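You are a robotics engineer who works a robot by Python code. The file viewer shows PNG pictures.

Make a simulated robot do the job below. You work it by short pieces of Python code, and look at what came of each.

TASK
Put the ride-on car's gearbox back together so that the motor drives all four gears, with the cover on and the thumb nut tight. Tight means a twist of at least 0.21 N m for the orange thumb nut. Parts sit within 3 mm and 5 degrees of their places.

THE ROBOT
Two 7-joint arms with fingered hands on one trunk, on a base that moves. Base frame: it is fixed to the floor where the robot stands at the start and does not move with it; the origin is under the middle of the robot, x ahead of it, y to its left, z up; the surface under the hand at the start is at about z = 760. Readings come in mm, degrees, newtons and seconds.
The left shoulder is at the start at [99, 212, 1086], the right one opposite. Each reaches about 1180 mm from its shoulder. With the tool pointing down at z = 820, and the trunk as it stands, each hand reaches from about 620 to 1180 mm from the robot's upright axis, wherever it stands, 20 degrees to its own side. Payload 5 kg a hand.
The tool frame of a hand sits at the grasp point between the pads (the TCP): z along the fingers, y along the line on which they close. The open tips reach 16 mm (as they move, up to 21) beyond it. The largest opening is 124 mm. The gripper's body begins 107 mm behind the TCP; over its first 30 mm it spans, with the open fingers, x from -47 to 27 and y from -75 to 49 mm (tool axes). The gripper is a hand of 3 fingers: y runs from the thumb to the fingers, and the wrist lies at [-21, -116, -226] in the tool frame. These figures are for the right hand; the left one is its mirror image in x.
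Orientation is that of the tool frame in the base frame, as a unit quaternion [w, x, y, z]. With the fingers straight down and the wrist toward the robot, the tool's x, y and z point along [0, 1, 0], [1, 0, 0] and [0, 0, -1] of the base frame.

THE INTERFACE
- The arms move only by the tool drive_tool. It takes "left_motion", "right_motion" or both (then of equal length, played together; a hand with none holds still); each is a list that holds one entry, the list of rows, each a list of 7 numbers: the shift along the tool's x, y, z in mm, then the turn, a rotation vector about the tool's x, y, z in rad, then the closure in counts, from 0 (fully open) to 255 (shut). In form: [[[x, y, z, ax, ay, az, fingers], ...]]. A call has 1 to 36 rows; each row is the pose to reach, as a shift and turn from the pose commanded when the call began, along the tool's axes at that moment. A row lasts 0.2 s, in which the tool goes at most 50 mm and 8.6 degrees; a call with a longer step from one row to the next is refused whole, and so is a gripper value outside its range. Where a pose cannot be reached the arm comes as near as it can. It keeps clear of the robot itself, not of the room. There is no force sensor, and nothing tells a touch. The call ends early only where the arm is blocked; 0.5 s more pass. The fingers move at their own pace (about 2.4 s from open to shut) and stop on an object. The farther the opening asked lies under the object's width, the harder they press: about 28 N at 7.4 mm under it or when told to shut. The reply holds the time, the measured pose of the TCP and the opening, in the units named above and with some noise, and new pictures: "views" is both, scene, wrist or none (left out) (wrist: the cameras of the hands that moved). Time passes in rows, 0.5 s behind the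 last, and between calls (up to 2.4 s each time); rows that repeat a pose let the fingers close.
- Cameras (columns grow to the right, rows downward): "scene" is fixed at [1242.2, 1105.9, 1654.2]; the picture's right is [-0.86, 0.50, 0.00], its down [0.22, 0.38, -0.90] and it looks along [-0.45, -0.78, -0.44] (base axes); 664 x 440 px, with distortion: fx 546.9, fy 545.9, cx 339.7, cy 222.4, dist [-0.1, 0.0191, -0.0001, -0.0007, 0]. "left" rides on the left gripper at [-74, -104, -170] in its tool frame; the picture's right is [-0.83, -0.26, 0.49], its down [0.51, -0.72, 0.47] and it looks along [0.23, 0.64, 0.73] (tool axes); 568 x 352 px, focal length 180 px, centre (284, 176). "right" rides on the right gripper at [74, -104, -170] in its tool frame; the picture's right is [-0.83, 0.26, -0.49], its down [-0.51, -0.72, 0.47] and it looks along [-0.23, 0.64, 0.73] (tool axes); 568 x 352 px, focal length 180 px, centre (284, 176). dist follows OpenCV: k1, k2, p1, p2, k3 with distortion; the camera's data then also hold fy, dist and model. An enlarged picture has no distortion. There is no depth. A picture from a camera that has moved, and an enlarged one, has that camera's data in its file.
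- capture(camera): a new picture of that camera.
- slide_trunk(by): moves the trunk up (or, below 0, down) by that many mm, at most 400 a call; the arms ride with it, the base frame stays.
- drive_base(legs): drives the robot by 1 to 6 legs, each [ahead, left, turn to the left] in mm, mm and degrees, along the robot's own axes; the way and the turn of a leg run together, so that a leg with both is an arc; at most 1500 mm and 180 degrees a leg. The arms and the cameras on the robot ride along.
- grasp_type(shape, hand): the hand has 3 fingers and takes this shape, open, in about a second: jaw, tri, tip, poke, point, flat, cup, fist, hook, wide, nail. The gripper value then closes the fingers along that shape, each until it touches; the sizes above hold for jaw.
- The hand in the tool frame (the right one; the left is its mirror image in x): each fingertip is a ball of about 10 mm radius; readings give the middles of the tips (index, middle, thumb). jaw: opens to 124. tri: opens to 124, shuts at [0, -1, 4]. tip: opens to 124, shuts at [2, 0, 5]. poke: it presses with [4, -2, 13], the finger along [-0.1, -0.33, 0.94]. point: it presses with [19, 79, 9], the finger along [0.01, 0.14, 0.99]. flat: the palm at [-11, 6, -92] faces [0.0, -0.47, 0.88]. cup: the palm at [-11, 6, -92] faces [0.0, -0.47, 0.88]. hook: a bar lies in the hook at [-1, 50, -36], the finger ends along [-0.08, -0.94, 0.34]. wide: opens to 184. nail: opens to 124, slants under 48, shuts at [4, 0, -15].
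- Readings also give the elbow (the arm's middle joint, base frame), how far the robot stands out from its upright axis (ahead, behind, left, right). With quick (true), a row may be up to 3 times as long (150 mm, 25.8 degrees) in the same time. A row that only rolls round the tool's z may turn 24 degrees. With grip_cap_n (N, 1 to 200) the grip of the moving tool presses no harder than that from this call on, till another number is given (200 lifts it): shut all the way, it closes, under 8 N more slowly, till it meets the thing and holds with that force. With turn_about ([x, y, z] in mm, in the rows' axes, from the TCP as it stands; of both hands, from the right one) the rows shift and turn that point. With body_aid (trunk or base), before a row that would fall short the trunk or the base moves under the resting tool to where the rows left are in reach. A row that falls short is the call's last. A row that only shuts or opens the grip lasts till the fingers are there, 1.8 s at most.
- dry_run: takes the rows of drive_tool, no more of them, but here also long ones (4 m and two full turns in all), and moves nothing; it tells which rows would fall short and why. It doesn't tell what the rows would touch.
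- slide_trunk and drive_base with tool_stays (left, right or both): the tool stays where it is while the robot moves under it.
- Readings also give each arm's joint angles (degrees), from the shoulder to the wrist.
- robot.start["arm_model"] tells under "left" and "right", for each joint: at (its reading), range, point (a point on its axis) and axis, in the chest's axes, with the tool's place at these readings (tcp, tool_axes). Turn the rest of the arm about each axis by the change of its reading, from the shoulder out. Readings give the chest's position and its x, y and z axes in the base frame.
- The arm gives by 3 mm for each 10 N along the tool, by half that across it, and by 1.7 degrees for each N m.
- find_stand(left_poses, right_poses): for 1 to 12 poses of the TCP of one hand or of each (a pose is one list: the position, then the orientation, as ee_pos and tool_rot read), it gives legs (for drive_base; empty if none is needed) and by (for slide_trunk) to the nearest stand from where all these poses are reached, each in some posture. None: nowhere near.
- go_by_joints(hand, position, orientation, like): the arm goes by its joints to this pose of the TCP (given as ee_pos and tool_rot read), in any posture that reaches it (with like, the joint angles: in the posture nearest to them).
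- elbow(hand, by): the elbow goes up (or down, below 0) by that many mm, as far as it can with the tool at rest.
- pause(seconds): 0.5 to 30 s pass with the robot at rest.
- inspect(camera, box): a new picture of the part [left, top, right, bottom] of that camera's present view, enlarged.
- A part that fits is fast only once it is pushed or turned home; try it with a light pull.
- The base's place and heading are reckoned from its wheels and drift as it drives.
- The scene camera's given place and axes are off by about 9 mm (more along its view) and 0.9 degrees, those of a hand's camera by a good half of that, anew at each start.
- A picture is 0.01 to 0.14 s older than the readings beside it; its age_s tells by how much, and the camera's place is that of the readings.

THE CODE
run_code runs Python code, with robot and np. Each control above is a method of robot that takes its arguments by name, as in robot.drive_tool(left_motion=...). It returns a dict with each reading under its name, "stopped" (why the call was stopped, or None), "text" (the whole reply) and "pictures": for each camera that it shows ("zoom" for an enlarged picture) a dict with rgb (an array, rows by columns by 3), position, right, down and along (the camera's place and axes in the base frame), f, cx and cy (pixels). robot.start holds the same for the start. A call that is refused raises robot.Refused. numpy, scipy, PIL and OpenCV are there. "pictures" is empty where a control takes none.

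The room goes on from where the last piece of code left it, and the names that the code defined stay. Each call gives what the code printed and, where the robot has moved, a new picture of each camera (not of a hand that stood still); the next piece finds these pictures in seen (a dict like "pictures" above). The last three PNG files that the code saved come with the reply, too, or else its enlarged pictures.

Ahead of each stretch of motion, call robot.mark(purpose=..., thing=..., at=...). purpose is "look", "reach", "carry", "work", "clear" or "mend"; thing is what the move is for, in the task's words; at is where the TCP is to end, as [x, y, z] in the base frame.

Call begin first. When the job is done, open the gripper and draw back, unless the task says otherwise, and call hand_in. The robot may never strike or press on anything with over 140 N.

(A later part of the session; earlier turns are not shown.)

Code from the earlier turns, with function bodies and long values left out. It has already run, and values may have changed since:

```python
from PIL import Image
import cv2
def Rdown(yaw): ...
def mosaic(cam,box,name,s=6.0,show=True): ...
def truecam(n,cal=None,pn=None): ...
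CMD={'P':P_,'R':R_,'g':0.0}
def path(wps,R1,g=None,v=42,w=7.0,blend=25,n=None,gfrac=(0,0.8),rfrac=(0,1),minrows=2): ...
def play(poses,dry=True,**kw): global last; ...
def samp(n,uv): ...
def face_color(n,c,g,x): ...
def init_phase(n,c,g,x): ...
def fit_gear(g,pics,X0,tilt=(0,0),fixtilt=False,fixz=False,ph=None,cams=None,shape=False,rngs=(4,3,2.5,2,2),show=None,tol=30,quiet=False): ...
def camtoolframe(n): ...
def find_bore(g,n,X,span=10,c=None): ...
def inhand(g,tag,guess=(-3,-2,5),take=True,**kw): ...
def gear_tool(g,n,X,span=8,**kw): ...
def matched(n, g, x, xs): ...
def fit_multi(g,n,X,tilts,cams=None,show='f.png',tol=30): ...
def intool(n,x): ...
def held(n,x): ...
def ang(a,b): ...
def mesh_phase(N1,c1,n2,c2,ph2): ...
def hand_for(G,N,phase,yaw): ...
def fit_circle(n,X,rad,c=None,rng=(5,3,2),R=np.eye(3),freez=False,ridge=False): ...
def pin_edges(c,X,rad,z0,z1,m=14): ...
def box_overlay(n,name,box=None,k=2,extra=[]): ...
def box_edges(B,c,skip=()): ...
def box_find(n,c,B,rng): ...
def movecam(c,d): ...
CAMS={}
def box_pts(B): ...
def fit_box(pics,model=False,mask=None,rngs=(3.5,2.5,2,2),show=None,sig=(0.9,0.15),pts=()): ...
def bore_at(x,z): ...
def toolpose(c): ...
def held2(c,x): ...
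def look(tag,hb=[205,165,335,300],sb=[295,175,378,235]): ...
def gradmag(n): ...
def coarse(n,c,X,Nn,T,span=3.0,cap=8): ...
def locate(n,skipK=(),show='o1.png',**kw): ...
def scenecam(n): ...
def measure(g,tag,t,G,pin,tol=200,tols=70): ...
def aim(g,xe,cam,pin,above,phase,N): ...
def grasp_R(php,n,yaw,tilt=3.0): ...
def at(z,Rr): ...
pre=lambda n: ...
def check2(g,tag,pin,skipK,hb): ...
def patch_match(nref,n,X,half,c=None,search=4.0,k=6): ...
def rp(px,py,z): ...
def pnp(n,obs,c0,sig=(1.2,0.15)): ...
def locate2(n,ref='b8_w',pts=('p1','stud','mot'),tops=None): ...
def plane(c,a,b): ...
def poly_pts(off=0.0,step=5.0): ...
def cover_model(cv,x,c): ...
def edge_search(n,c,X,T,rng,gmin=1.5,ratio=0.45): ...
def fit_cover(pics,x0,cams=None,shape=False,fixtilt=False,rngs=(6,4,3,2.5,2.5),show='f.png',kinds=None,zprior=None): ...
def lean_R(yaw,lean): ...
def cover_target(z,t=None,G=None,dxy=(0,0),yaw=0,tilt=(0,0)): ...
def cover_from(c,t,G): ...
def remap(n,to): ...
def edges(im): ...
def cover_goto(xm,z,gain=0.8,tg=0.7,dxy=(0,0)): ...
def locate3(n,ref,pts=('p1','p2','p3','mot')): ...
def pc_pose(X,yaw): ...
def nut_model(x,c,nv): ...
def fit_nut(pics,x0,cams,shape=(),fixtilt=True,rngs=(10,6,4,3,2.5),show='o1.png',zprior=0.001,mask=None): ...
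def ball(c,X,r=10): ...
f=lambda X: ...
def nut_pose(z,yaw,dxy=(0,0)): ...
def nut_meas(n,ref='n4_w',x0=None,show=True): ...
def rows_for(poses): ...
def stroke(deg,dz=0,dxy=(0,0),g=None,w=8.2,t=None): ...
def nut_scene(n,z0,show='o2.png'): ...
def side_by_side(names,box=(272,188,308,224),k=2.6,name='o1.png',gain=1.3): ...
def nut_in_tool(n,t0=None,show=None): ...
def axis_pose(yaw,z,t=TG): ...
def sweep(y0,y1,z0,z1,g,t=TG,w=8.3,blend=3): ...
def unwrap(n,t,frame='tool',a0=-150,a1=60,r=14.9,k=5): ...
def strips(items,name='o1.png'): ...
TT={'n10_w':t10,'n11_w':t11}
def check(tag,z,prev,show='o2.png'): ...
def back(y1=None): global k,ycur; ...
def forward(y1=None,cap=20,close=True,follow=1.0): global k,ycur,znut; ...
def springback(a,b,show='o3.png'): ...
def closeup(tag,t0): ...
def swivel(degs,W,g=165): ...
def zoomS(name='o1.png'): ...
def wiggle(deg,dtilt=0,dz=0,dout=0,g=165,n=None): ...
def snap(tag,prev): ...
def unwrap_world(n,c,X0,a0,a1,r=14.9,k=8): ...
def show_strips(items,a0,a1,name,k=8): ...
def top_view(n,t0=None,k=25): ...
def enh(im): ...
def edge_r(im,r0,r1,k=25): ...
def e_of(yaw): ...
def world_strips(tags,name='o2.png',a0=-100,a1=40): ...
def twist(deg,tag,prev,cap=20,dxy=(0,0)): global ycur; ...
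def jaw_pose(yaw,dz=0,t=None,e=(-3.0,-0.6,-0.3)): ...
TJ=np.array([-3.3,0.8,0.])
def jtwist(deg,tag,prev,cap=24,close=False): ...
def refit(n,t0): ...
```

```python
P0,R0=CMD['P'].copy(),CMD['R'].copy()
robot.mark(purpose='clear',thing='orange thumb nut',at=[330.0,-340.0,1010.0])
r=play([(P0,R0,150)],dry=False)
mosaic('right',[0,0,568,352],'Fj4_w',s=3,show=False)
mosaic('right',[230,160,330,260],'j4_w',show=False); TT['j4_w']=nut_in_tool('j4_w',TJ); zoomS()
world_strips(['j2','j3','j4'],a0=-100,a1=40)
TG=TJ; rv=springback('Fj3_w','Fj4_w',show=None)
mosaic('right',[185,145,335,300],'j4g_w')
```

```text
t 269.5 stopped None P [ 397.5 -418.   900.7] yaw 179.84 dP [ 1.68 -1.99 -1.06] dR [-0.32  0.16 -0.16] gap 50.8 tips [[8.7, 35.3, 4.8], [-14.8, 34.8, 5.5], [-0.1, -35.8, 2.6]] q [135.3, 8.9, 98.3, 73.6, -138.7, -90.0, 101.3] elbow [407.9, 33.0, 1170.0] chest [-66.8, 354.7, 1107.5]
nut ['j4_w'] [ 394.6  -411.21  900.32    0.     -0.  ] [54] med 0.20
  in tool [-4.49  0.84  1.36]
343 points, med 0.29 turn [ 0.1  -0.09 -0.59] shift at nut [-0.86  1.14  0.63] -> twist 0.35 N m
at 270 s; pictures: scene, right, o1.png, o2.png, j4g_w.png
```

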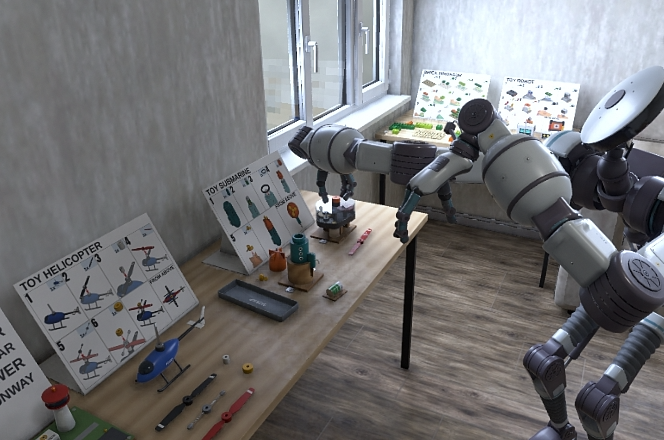

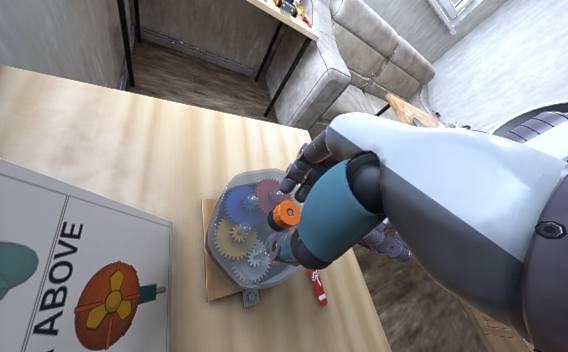

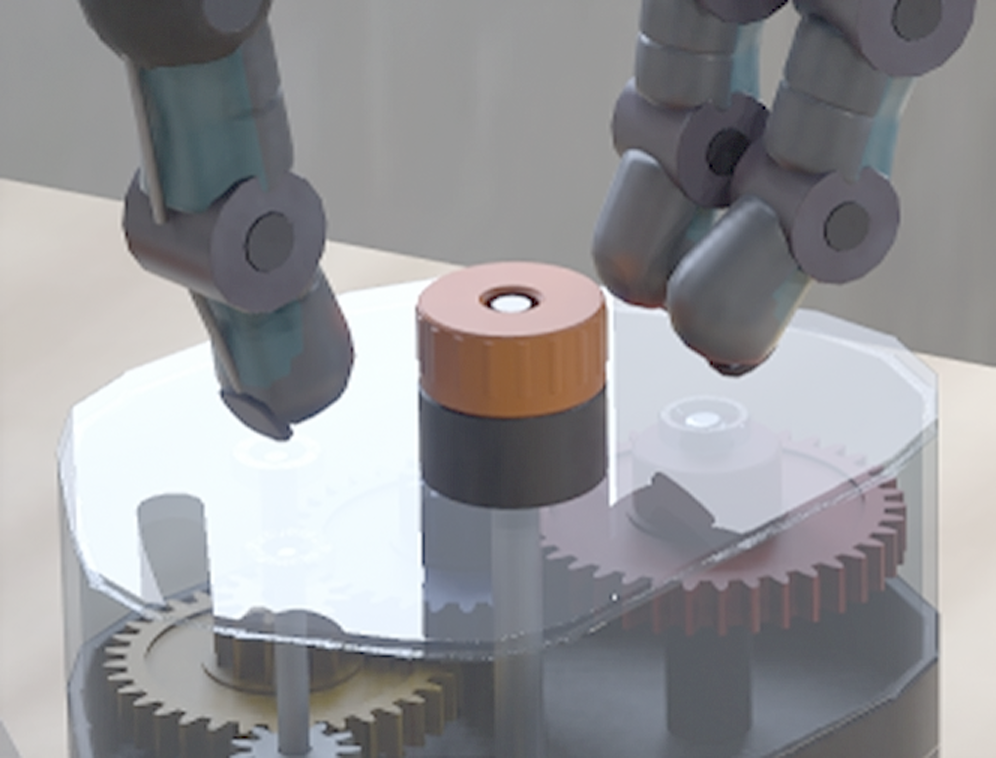

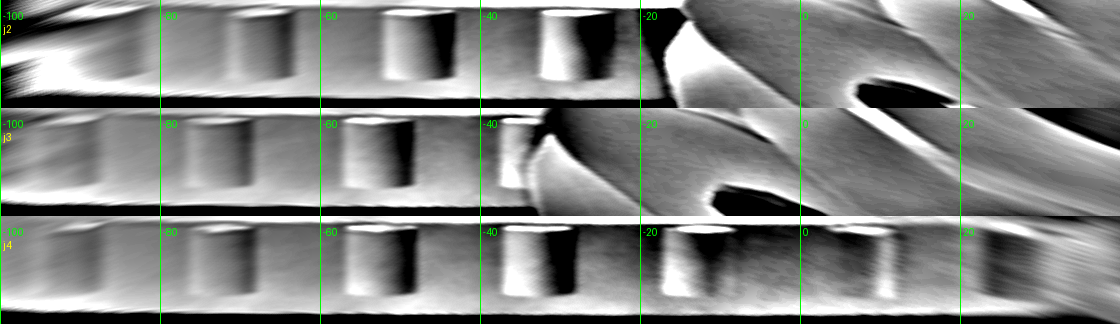

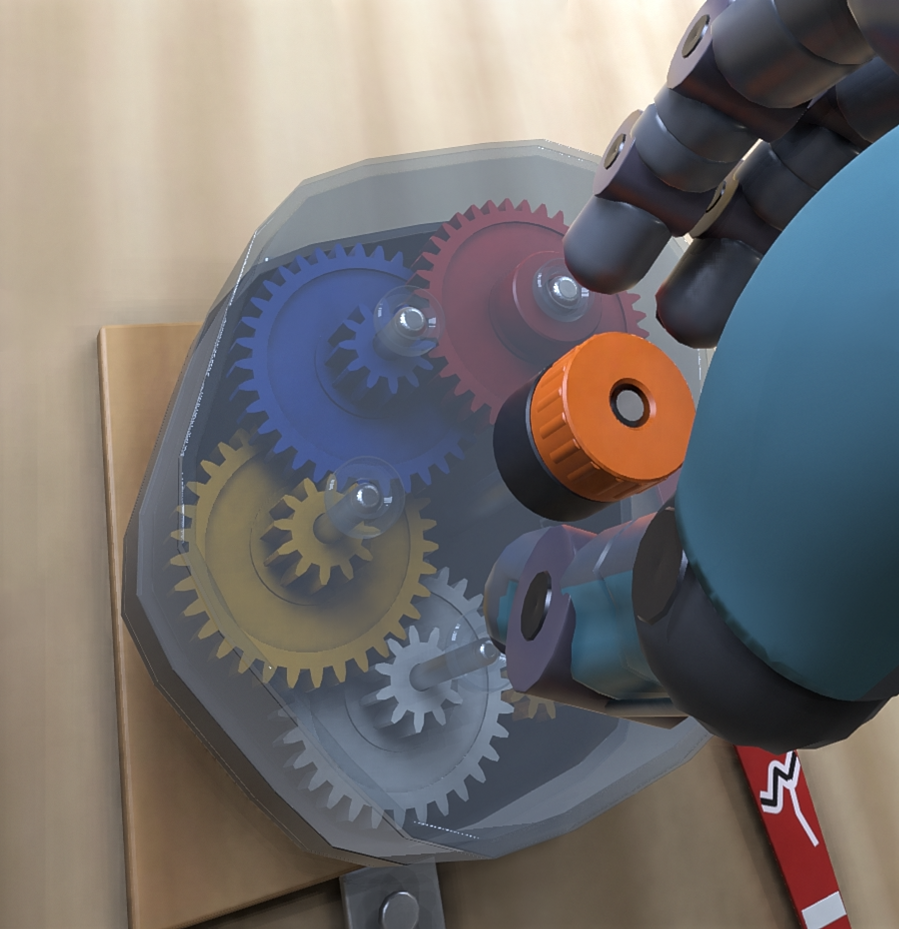

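```python
P0,R0=CMD['P'].copy(),CMD['R'].copy()
Pf=np.array([340.,-350,1020])
ps=path([P0+[0,0,60],Pf],Rdown(-155),g=0,v=24,w=6,blend=35,rfrac=(0.25,1),gfrac=(0.1,1))
d=robot.dry_run(right_motion=[rows_for(ps)]); print(d['text'][:200])
if 'every row is in reach' in d['text']:
    robot.mark(purpose='clear',thing='orange thumb nut',at=[float(v) for v in Pf])
    r=play(ps,dry=False)
    mosaic('scene',[305,185,368,240],'Sfin_w',s=10); mosaic('right',[150,150,300,320],'fin_w')
```

```text
every row is in reach
right fingertips at the last pose, as now bent (base frame): [[313.0, -372.0, 1014.0], [303.0, -351.0, 1014.0], [374.0, -334.0, 1015.0]]
t 272.8 stopped None P [ 340.5 -348.8 1017.5] yaw -155.09 dP [ 0.5  1.2 -2.5] dR [-0.16 -0.04 -0.09] gap 117.5 tips [[8.1, 71.4, 4.2], [-16.5, 70.5, 5.4], [0.1, -72.0, 1.8]] q [121.4, -2.1, 67.3, 97.2, -120.2, -92.4, 54.0] elbow [430.3, 125.7, 1075.0] chest [-66.7, 354.6, 1107.0]
at 273 s; pictures: scene, right, Sfin_w.png, fin_w.png
```

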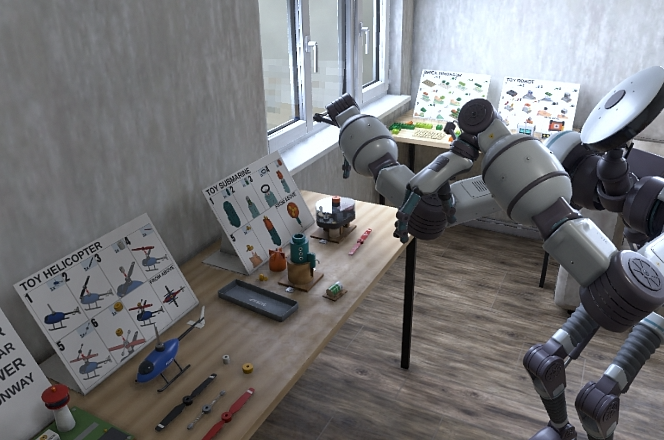

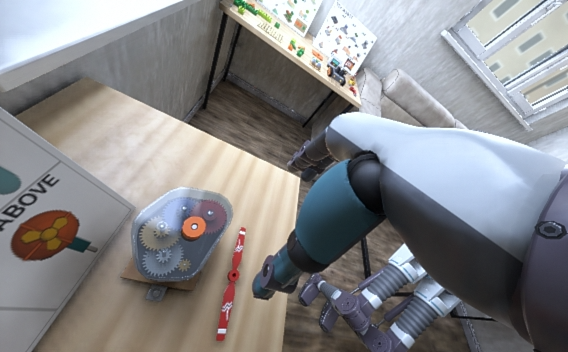

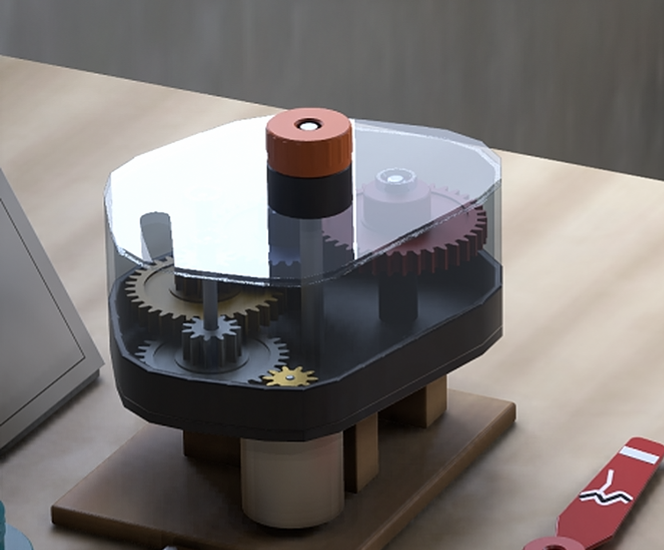

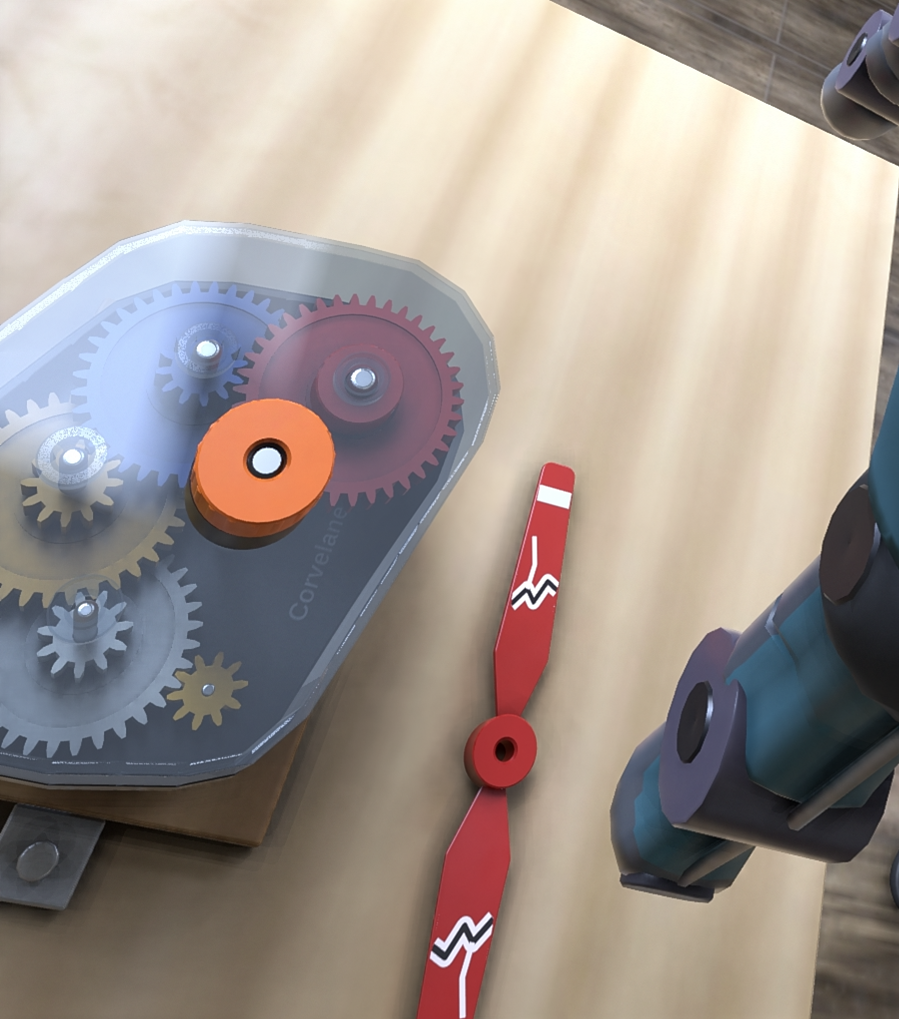

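```python
a=robot.start['pictures']['scene']['rgb']; b=robot.capture(camera='scene')['pictures']['scene']['rgb']
cr=lambda im:cv2.resize(im[130:440,0:440],None,fx=2,fy=2,interpolation=cv2.INTER_CUBIC)
Image.fromarray(np.hstack([cr(a),cr(b)])).save('o1.png')
mosaic('right',[110,170,250,310],'fin2_w')
scenecam('Sfin_w'); scenecam('Sn1_g')
for n in ('Sn1_g','Sfin_w'): fit_cover([n],np.array([391.4,-412.6,887.15,0,0,0.5]),cams=CAMS,rngs=(3,2.5),show=None,kinds=[2,4,5],zprior=3)
nut_scene('Sfin_w',900.8,None)
```

```text
cover ['Sn1_g'] [ 386.37 -421.9   882.34   -0.45    0.21   -0.24] n [134] med 0.52 
cover ['Sfin_w'] [ 384.83 -424.98  880.72   -0.61    0.19   -0.13] n [126] med 0.49 
Sfin_w side 0.15 top z 900.81 69
at 273 s; pictures: o1.png, fin2_w.png
```

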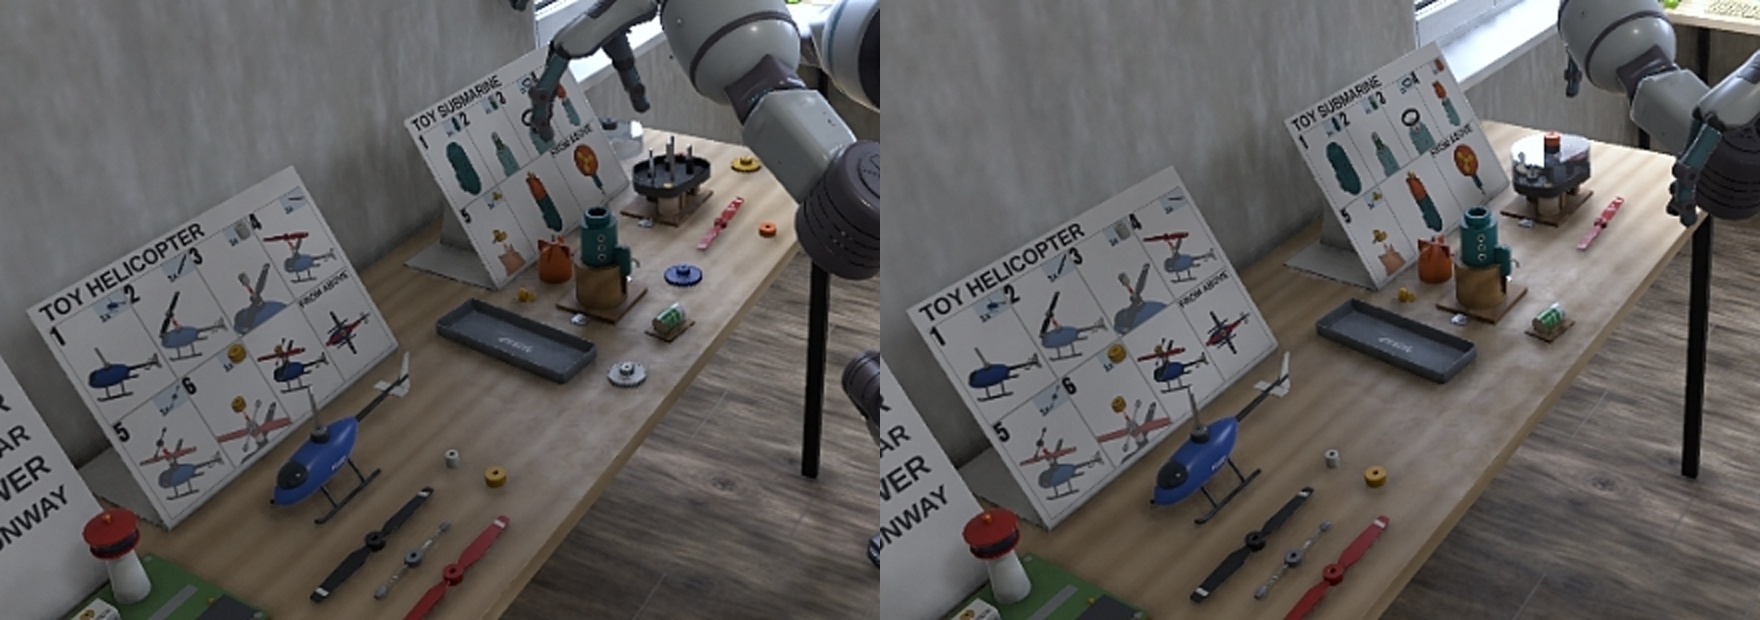

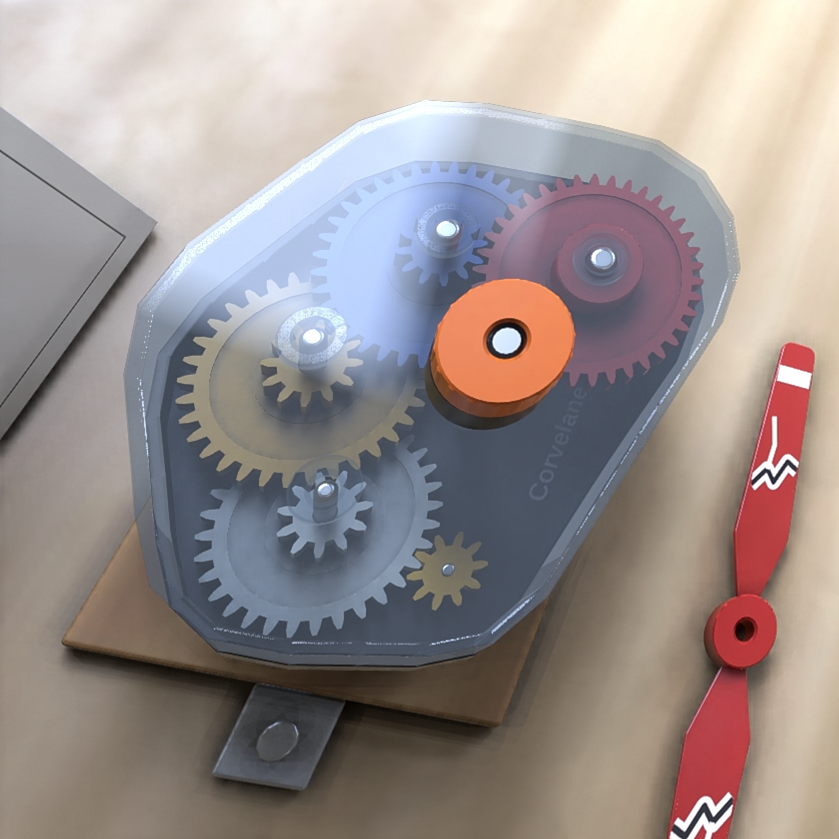

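Request:
hand_in()

```text
Handed in.
```

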